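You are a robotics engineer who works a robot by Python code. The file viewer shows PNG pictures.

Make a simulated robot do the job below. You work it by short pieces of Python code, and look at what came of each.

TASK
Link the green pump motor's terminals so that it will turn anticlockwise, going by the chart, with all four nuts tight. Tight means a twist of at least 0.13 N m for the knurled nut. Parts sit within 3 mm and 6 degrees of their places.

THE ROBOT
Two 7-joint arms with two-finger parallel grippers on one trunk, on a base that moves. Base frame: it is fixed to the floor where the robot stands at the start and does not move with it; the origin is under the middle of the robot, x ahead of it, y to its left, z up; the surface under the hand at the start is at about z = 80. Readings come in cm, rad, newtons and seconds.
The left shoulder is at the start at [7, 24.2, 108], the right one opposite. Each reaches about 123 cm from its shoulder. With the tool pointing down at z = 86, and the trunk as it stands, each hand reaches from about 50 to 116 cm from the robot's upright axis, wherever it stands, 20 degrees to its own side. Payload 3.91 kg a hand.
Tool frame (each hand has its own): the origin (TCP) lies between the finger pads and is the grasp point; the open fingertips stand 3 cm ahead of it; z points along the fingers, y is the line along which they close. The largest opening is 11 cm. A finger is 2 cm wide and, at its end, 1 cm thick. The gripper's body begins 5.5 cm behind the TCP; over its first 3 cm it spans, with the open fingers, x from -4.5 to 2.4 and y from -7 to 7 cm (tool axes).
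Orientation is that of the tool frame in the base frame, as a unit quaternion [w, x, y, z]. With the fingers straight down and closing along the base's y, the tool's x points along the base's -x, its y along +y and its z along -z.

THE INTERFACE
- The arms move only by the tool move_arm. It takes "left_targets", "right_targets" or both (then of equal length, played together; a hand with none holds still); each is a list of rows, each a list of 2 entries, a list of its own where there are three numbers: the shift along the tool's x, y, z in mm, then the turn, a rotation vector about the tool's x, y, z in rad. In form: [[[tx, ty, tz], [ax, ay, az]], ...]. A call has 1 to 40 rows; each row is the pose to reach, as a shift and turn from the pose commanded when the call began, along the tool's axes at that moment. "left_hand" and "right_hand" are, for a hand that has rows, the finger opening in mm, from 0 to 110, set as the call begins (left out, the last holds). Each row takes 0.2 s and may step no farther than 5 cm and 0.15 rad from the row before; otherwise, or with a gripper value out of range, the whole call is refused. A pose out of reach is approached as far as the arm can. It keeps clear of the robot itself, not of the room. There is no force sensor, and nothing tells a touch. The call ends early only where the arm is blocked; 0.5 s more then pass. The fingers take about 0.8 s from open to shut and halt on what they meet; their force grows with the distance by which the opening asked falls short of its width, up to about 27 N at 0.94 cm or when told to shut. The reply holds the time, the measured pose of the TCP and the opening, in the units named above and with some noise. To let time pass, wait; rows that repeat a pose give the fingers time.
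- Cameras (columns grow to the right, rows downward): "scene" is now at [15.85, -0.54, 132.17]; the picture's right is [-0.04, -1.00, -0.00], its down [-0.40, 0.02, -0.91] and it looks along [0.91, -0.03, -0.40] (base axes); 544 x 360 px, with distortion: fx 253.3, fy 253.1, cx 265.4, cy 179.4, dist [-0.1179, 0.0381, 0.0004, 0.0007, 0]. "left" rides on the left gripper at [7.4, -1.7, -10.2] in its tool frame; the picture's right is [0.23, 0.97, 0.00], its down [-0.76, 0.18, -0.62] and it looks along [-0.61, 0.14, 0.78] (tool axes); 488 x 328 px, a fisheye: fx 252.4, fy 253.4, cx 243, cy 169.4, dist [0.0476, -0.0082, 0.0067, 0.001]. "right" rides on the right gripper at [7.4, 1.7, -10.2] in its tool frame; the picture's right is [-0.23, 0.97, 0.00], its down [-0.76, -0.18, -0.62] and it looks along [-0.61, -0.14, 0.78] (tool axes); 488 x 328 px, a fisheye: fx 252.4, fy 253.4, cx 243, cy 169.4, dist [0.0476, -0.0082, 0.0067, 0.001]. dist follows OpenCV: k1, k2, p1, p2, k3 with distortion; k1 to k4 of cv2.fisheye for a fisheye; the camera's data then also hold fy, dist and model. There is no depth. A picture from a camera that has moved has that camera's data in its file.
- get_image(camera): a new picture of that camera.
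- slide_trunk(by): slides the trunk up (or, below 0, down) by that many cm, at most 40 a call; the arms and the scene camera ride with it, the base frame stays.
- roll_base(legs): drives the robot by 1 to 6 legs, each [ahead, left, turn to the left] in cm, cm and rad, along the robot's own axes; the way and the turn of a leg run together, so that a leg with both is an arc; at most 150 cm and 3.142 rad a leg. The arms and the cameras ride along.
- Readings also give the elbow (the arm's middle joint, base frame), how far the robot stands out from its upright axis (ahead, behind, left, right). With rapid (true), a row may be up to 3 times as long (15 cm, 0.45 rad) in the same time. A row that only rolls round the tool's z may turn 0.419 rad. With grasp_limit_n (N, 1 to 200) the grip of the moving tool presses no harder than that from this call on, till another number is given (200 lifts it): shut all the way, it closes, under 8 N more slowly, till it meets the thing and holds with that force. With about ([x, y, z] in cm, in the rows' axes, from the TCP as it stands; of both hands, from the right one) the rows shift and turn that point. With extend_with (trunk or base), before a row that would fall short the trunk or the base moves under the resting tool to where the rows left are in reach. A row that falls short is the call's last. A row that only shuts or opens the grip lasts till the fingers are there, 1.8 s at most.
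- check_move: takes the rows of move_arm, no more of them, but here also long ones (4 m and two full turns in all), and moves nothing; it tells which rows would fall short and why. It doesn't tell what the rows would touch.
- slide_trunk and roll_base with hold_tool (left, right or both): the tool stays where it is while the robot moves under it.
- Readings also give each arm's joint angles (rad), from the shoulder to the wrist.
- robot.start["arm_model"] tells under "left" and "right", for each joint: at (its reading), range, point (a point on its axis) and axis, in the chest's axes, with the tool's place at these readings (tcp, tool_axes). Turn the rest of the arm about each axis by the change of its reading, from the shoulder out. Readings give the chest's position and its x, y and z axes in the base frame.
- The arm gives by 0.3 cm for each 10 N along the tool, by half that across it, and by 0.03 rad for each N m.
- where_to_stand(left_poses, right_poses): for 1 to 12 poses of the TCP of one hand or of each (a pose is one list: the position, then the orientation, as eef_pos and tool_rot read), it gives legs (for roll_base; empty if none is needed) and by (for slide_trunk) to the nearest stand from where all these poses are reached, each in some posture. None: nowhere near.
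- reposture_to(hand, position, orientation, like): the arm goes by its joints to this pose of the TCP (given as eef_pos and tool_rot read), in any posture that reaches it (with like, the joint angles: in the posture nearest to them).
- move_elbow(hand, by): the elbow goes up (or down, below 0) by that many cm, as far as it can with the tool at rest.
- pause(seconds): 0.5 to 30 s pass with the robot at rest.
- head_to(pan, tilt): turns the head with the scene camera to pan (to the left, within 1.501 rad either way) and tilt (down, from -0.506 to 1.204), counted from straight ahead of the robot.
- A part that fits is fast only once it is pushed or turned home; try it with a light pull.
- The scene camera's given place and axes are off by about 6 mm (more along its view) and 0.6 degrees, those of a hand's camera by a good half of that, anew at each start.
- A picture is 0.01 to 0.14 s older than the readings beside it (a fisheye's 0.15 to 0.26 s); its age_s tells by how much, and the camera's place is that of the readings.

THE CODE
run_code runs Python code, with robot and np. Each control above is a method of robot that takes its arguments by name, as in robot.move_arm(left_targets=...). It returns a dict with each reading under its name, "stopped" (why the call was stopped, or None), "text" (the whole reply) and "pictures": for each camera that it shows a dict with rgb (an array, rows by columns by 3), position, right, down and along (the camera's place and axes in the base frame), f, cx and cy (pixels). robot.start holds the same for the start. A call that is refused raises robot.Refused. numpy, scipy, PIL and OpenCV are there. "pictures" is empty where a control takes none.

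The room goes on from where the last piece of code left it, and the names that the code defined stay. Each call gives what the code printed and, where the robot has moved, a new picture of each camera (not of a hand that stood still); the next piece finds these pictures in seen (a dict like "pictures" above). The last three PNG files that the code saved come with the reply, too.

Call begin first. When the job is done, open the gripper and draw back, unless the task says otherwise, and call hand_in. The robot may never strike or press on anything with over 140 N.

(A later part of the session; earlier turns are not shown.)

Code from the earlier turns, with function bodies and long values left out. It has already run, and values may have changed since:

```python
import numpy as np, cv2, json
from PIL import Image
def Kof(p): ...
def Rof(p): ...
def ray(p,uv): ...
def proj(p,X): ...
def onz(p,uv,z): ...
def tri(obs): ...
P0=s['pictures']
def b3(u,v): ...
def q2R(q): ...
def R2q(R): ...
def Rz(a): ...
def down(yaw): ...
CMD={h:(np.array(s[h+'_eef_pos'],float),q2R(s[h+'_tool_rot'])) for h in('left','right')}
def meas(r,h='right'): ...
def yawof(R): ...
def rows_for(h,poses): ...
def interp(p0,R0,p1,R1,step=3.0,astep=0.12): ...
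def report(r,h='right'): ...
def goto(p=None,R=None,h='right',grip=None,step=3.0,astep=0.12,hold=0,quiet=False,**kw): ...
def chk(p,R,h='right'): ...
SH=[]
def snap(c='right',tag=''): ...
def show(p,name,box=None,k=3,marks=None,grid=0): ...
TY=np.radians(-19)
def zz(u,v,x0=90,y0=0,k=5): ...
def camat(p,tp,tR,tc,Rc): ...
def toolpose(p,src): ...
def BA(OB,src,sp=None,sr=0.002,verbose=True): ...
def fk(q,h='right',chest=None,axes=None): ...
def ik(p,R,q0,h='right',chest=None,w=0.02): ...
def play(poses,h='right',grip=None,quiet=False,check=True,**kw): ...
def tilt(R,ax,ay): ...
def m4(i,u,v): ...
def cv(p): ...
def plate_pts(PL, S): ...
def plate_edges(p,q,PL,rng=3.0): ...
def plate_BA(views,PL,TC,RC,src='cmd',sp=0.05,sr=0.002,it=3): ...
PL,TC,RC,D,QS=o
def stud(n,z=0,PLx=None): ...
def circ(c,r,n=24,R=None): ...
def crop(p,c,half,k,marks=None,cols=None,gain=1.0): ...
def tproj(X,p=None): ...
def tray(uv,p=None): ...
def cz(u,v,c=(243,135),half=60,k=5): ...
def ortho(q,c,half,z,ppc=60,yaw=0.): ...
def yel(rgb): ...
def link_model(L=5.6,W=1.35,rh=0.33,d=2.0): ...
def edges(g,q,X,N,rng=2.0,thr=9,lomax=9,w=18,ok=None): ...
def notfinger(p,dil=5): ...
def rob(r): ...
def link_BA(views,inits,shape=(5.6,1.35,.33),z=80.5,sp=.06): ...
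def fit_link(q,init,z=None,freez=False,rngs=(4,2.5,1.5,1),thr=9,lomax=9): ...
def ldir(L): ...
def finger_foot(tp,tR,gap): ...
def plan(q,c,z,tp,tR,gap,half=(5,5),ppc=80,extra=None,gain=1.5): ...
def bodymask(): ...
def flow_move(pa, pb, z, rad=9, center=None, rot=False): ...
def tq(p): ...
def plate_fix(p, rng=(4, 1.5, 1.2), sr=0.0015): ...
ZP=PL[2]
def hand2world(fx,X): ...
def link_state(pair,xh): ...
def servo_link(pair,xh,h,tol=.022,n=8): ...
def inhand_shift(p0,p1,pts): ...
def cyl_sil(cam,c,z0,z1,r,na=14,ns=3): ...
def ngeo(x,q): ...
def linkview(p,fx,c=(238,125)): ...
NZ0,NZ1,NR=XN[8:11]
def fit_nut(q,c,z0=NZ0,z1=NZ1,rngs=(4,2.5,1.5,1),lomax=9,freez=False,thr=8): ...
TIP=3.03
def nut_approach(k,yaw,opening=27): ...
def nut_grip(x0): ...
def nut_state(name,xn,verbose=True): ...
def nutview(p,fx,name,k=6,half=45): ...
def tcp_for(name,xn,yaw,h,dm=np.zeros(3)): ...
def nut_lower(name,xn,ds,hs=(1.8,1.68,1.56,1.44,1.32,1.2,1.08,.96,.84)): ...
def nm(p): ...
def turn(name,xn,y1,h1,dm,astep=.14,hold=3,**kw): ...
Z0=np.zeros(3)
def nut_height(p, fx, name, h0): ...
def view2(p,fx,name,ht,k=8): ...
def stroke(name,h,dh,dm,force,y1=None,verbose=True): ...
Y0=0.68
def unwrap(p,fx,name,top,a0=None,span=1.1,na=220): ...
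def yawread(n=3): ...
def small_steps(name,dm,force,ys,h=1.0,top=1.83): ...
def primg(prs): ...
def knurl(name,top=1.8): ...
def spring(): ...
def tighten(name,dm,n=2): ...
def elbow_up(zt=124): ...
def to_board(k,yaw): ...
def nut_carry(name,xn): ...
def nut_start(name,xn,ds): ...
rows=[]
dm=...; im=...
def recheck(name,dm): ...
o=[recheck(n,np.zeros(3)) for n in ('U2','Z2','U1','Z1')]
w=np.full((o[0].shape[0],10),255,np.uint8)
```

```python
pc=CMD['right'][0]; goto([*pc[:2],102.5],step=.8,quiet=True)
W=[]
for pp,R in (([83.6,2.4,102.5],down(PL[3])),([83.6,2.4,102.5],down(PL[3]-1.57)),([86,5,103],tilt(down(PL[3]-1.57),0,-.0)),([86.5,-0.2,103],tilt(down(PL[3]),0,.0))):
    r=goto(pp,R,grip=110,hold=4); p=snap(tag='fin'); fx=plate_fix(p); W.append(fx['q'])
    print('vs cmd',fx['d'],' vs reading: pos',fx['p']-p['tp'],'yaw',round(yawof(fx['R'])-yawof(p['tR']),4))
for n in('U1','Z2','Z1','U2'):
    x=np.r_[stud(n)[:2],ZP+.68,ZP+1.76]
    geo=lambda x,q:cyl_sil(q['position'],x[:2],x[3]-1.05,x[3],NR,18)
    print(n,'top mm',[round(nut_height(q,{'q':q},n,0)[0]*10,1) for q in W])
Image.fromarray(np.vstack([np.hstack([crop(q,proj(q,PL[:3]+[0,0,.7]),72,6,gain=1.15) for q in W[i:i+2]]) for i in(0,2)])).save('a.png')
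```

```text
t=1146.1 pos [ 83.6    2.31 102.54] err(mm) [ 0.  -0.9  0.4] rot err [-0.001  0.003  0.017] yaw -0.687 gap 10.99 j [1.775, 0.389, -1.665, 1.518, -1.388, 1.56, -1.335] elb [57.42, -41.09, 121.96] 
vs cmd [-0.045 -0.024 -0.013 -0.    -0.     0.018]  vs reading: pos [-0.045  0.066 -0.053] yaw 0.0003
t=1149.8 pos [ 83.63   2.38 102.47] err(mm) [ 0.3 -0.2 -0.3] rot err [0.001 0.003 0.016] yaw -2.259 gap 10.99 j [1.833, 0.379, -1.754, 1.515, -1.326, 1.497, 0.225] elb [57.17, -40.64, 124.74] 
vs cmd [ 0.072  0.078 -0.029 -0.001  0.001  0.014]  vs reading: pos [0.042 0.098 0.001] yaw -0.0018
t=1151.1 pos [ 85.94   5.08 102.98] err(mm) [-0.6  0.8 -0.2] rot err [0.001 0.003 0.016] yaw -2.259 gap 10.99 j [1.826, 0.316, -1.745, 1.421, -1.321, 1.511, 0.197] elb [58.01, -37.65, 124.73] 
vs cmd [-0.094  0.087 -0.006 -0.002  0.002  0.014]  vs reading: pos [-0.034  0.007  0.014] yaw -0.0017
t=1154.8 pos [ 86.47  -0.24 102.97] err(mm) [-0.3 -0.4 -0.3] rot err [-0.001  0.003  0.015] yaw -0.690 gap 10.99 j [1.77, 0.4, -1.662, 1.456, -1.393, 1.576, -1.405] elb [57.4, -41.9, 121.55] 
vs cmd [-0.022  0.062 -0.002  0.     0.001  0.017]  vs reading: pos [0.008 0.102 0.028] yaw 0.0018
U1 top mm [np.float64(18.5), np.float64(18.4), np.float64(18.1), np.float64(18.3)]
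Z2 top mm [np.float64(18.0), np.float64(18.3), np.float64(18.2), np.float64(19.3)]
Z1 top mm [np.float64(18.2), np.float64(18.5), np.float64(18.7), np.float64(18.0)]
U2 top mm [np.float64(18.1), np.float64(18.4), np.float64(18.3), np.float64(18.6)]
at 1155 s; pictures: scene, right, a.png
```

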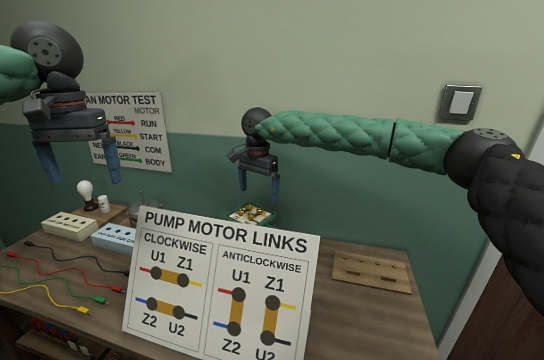

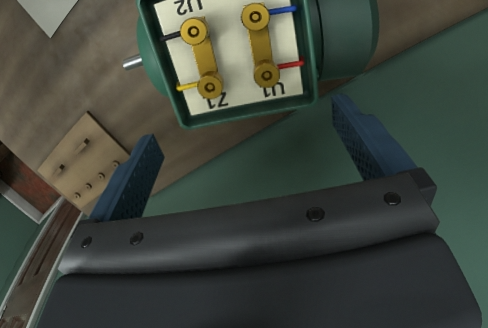

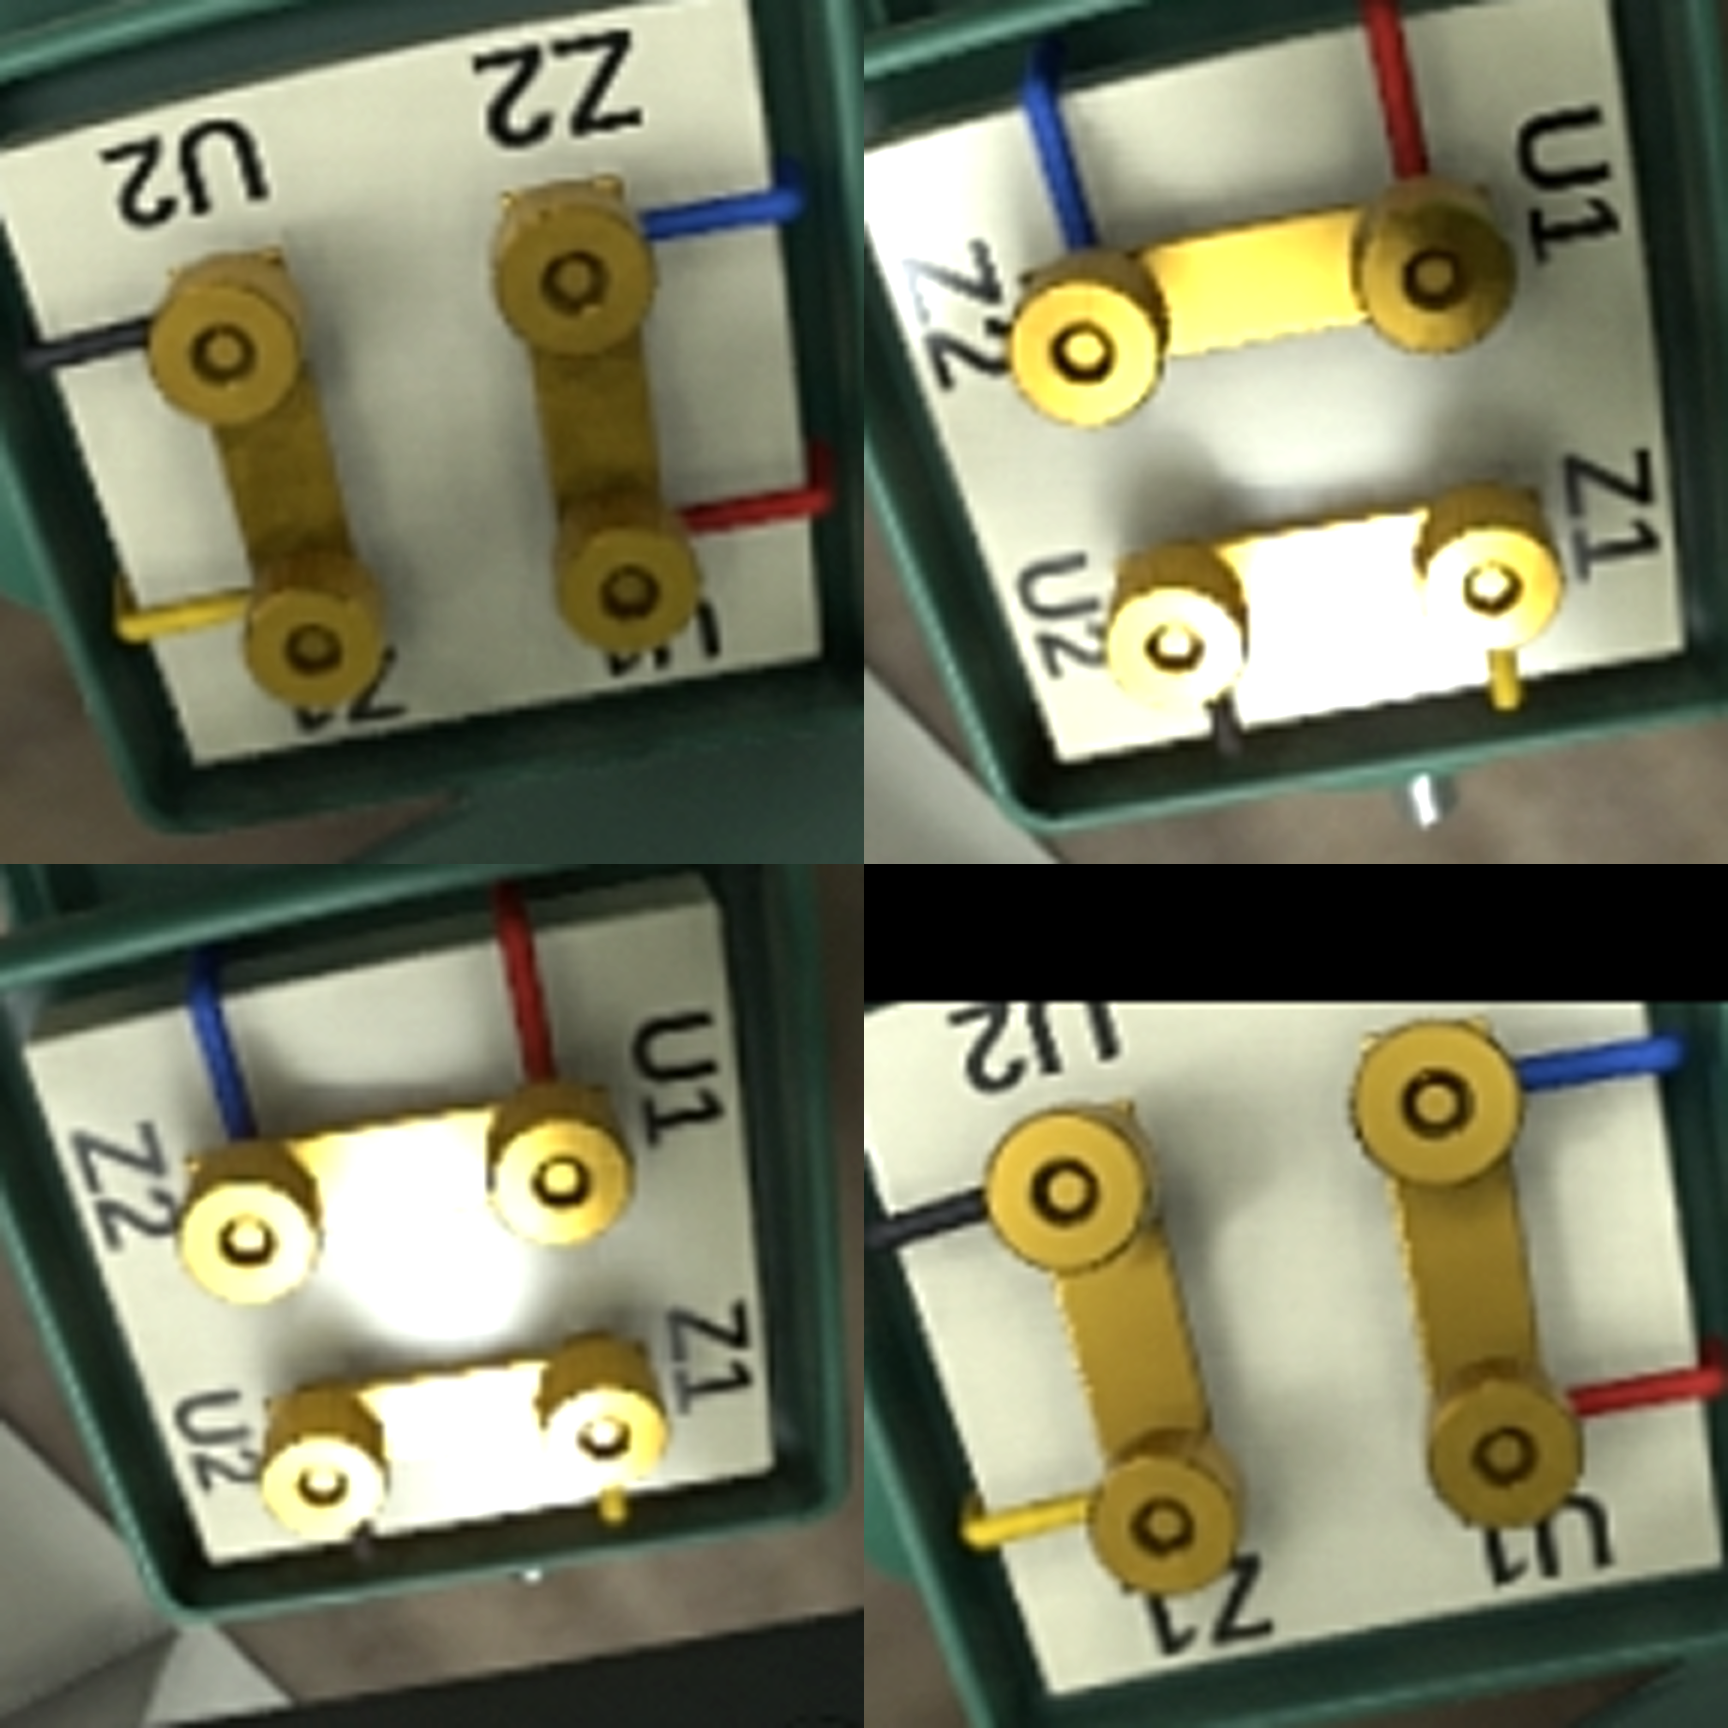

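```python
rs=[p for p in SH if p.get('tag')=='ns' ][-4*36:]
ye=np.array([plate_fix(p)['d'][5]*1e3 for p in rs]); gp=np.array([p['gap'] for p in rs]); yw=np.array([yawof(p['cR']) for p in rs])
for i in range(4): print(np.round(ye[36*i:36*i+36],0).astype(int).tolist())
grip=(gp<2)&(yw<Y0-.06); use=(gp>2)|grip; t=np.arange(len(rs))
A=np.c_[np.ones(len(t)),t,grip][use]; c,res,_,_=np.linalg.lstsq(A,ye[use],rcond=None); sg=np.sqrt(res[0]/(use.sum()-3))
print('pooled',c,'se',sg*np.sqrt(np.diag(np.linalg.inv(A.T@A))),'Nm',c[2]/30)
A=np.c_[np.ones(len(t)),t,np.array([grip&(t//36==i) for i in range(4)]).T][use]; c=np.linalg.lstsq(A,ye[use],rcond=None)[0]
print('each',c[2:]/30,'se',sg*np.sqrt(np.diag(np.linalg.inv(A.T@A)))[2:]/30)
```

```text
[6, 5, 3, 3, 2, 6, 4, 6, 4, 10, 6, 8, 7, 5, 9, 5, 5, 7, 10, 9, 11, 11, 11, 9, 9, 7, 11, 9, 12, 15, 16, 15, 12, 12, 11, 13]
[7, 5, 5, 10, 9, 8, 3, 10, 7, 8, 7, 11, 9, 8, 9, 8, 8, 13, 10, 11, 14, 11, 12, 13, 17, 16, 18, 17, 18, 14, 12, 16, 14, 15, 15, 18]
[7, 6, 6, 12, 14, 13, 10, 14, 12, 12, 12, 12, 6, 16, 13, 15, 12, 10, 11, 11, 23, 11, 19, 18, 15, 18, 16, 18, 17, 15, 21, 19, 19, 19, 18, 18]
[14, 12, 12, 13, 11, 14, 13, 14, 14, 13, 17, 14, 16, 15, 13, 11, 16, 15, 17, 17, 21, 23, 22, 22, 21, 22, 20, 19, 17, 20, 19, 20, 15, 23, 21, 21]
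pooled [4.694 0.08  4.814] se [0.385 0.005 0.388] Nm 0.1604539493096847
each [0.152 0.174 0.16  0.156] se [0.022 0.021 0.022 0.026]
at 1155 s; pictures: none, as the robot has not moved
```

```python
pc,Rc=CMD['right']; CMD['right']=(pc,Rz(0.016)@Rc)
def over(name):
    pc=CMD['right'][0]; goto([*pc[:2],max(pc[2],ZP+TIP+3.0)],grip=25,step=.8,quiet=True)
    goto(tcp_for(name,Z0,Y0,3.0),down(Y0),hold=5,quiet=True); p,fx=nut_state(name,Z0,False); dm=np.r_[fx['d'][:2],0]
    goto(tcp_for(name,Z0,Y0,2.1,dm),hold=3,quiet=True); p,fx=nut_state(name,Z0,False); dm=np.r_[(dm[:2]+fx['d'][:2])/2,0]
    assert np.linalg.norm(fx['e'][:2])<.2 and p['gap']>2.3 and p['gap']<2.7
    goto(tcp_for(name,Z0,Y0,.95,dm),step=.4,hold=3,quiet=True); return dm
def phase(name,dm):
    cs=[]
    for y in (Y0,.55,.42,.29,.16,.03):
        turn(name,Z0,y,.95,dm,hold=2); k=knurl(name); cs.append(k[1]*np.exp(1j*30*k[0]))
    turn(name,Z0,Y0,.95,dm,hold=2)
    return np.angle(np.sum(cs))/30,abs(np.sum(cs))/np.sum(np.abs(cs))
def brisk(name,dm,rate,n):
    goto(grip=0,hold=6,quiet=True,grasp_limit_n=200); pc,Rc=CMD['right']
    ps=[(pc,Rz(-rate*i)@Rc) for i in range(1,n+1)]
    r=play(ps+[ps[-1]]*3,quiet=True); p,fx=nut_state(name,Z0,False); goto(grip=24,hold=4,quiet=True); return fx['e']*10
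dm=over('U1'); print('phase',phase('U1',dm))
print(brisk('U1',dm,.38,2)); print('phase',phase('U1',dm))
print(brisk('U1',dm,.38,6)); print('phase',phase('U1',dm))
```

```text
phase (np.float64(-0.06894700890386046), np.float64(0.9570071670315689))
[ 0.203 -0.012  9.012]
phase (np.float64(-0.08846432919411142), np.float64(0.8847025938754538))
[ 0.082 -0.02   9.244]
phase (np.float64(0.08154659677935537), np.float64(0.9593398433842834))
at 1194 s; pictures: scene, right
```

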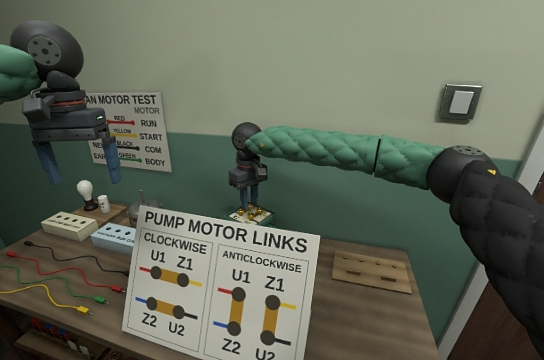

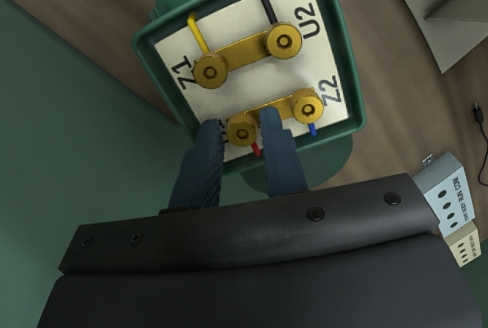

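```python
for n in ('Z2','U2','Z1'):
    dm=over(n); a=phase(n,dm); e=brisk(n,dm,.38,6); b=phase(n,dm); print(n,np.round(a,3),np.round(b,3),e)
pc=CMD['right'][0]; goto([*pc[:2],103],step=.8,quiet=True)
r=goto([83.6,2.4,102.5],down(PL[3]),grip=110,hold=4); p=snap(tag='fin'); fx=plate_fix(p); q=fx['q']
print({n:round(float(nut_height(q,fx,n,0)[0])*10,1) for n in('U1','Z2','Z1','U2')}, fx['p']-p['tp'], yawof(fx['R'])-yawof(p['tR']))
Image.fromarray(crop(q,proj(q,PL[:3]+[0,0,.7]),75,6,gain=1.15)).save('a.png')
goto([83.6,2.4,114],quiet=True); goto([74,-22,118],down(TY),quiet=True); r=goto([64,-36,118],down(TY),hold=3)
sc=snap('scene'); o=[show(x_,None,(0,120,460,360),2) for x_ in (P0['scene'],sc)]; Image.fromarray(np.vstack(o)).save('b.png')
```

```text
Z2 [-0.068  0.862] [-0.     0.936] [0.1   1.162 8.979]
U2 [-0.034  0.868] [-0.081  0.958] [ 0.109 -0.432  8.844]
Z1 [0.019 0.949] [-0.032  0.978] [-0.001  1.086  9.962]
t=1274.5 pos [ 83.59   2.41 102.43] err(mm) [-0.1  0.1 -0.7] rot err [-0.001 -0.004 -0.   ] yaw -0.705 gap 11.01 j [1.763, 0.389, -1.653, 1.518, -1.405, 1.567, -1.311] elb [57.15, -41.16, 121.86] 
{'U1': 18.4, 'Z2': 18.3, 'Z1': 18.4, 'U2': 18.1} [0.098 0.006 0.022] -0.0034921764482053197
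t=1281.0 pos [ 63.96 -35.89 117.85] err(mm) [-0.4  1.1 -1.5] rot err [ 0.     0.002 -0.006] yaw -0.338 gap 11.01 j [1.939, 1.131, -1.497, 1.997, -1.253, 1.866, -1.883] elb [31.35, -71.57, 121.79]
at 1281 s; pictures: scene, right, a.png, b.png
```

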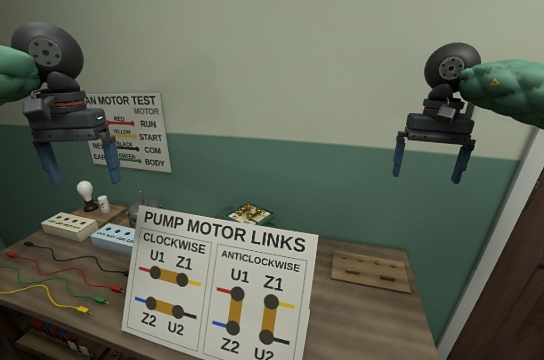

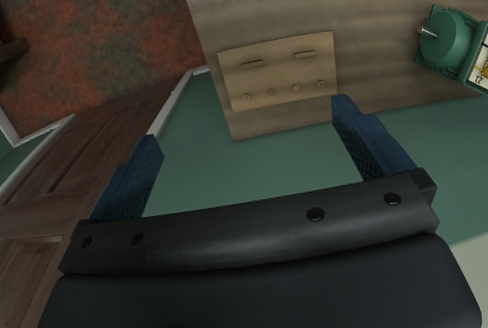

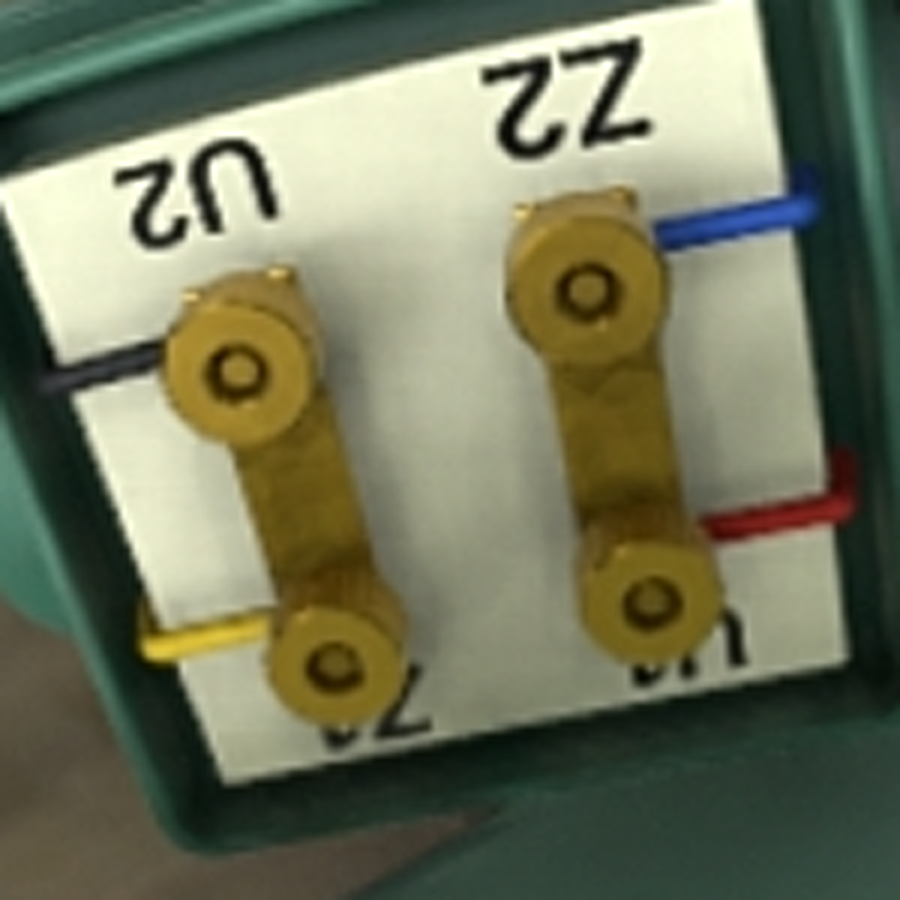

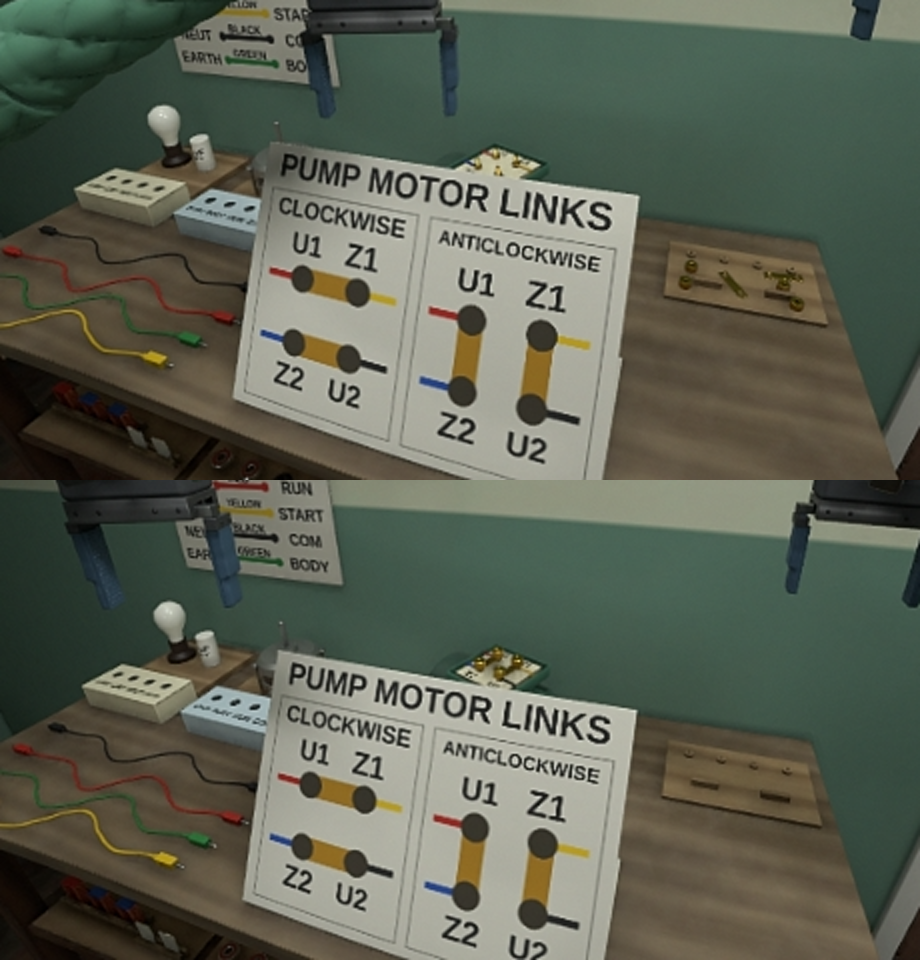

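Request:
hand_in()

```text
Handed in.
```

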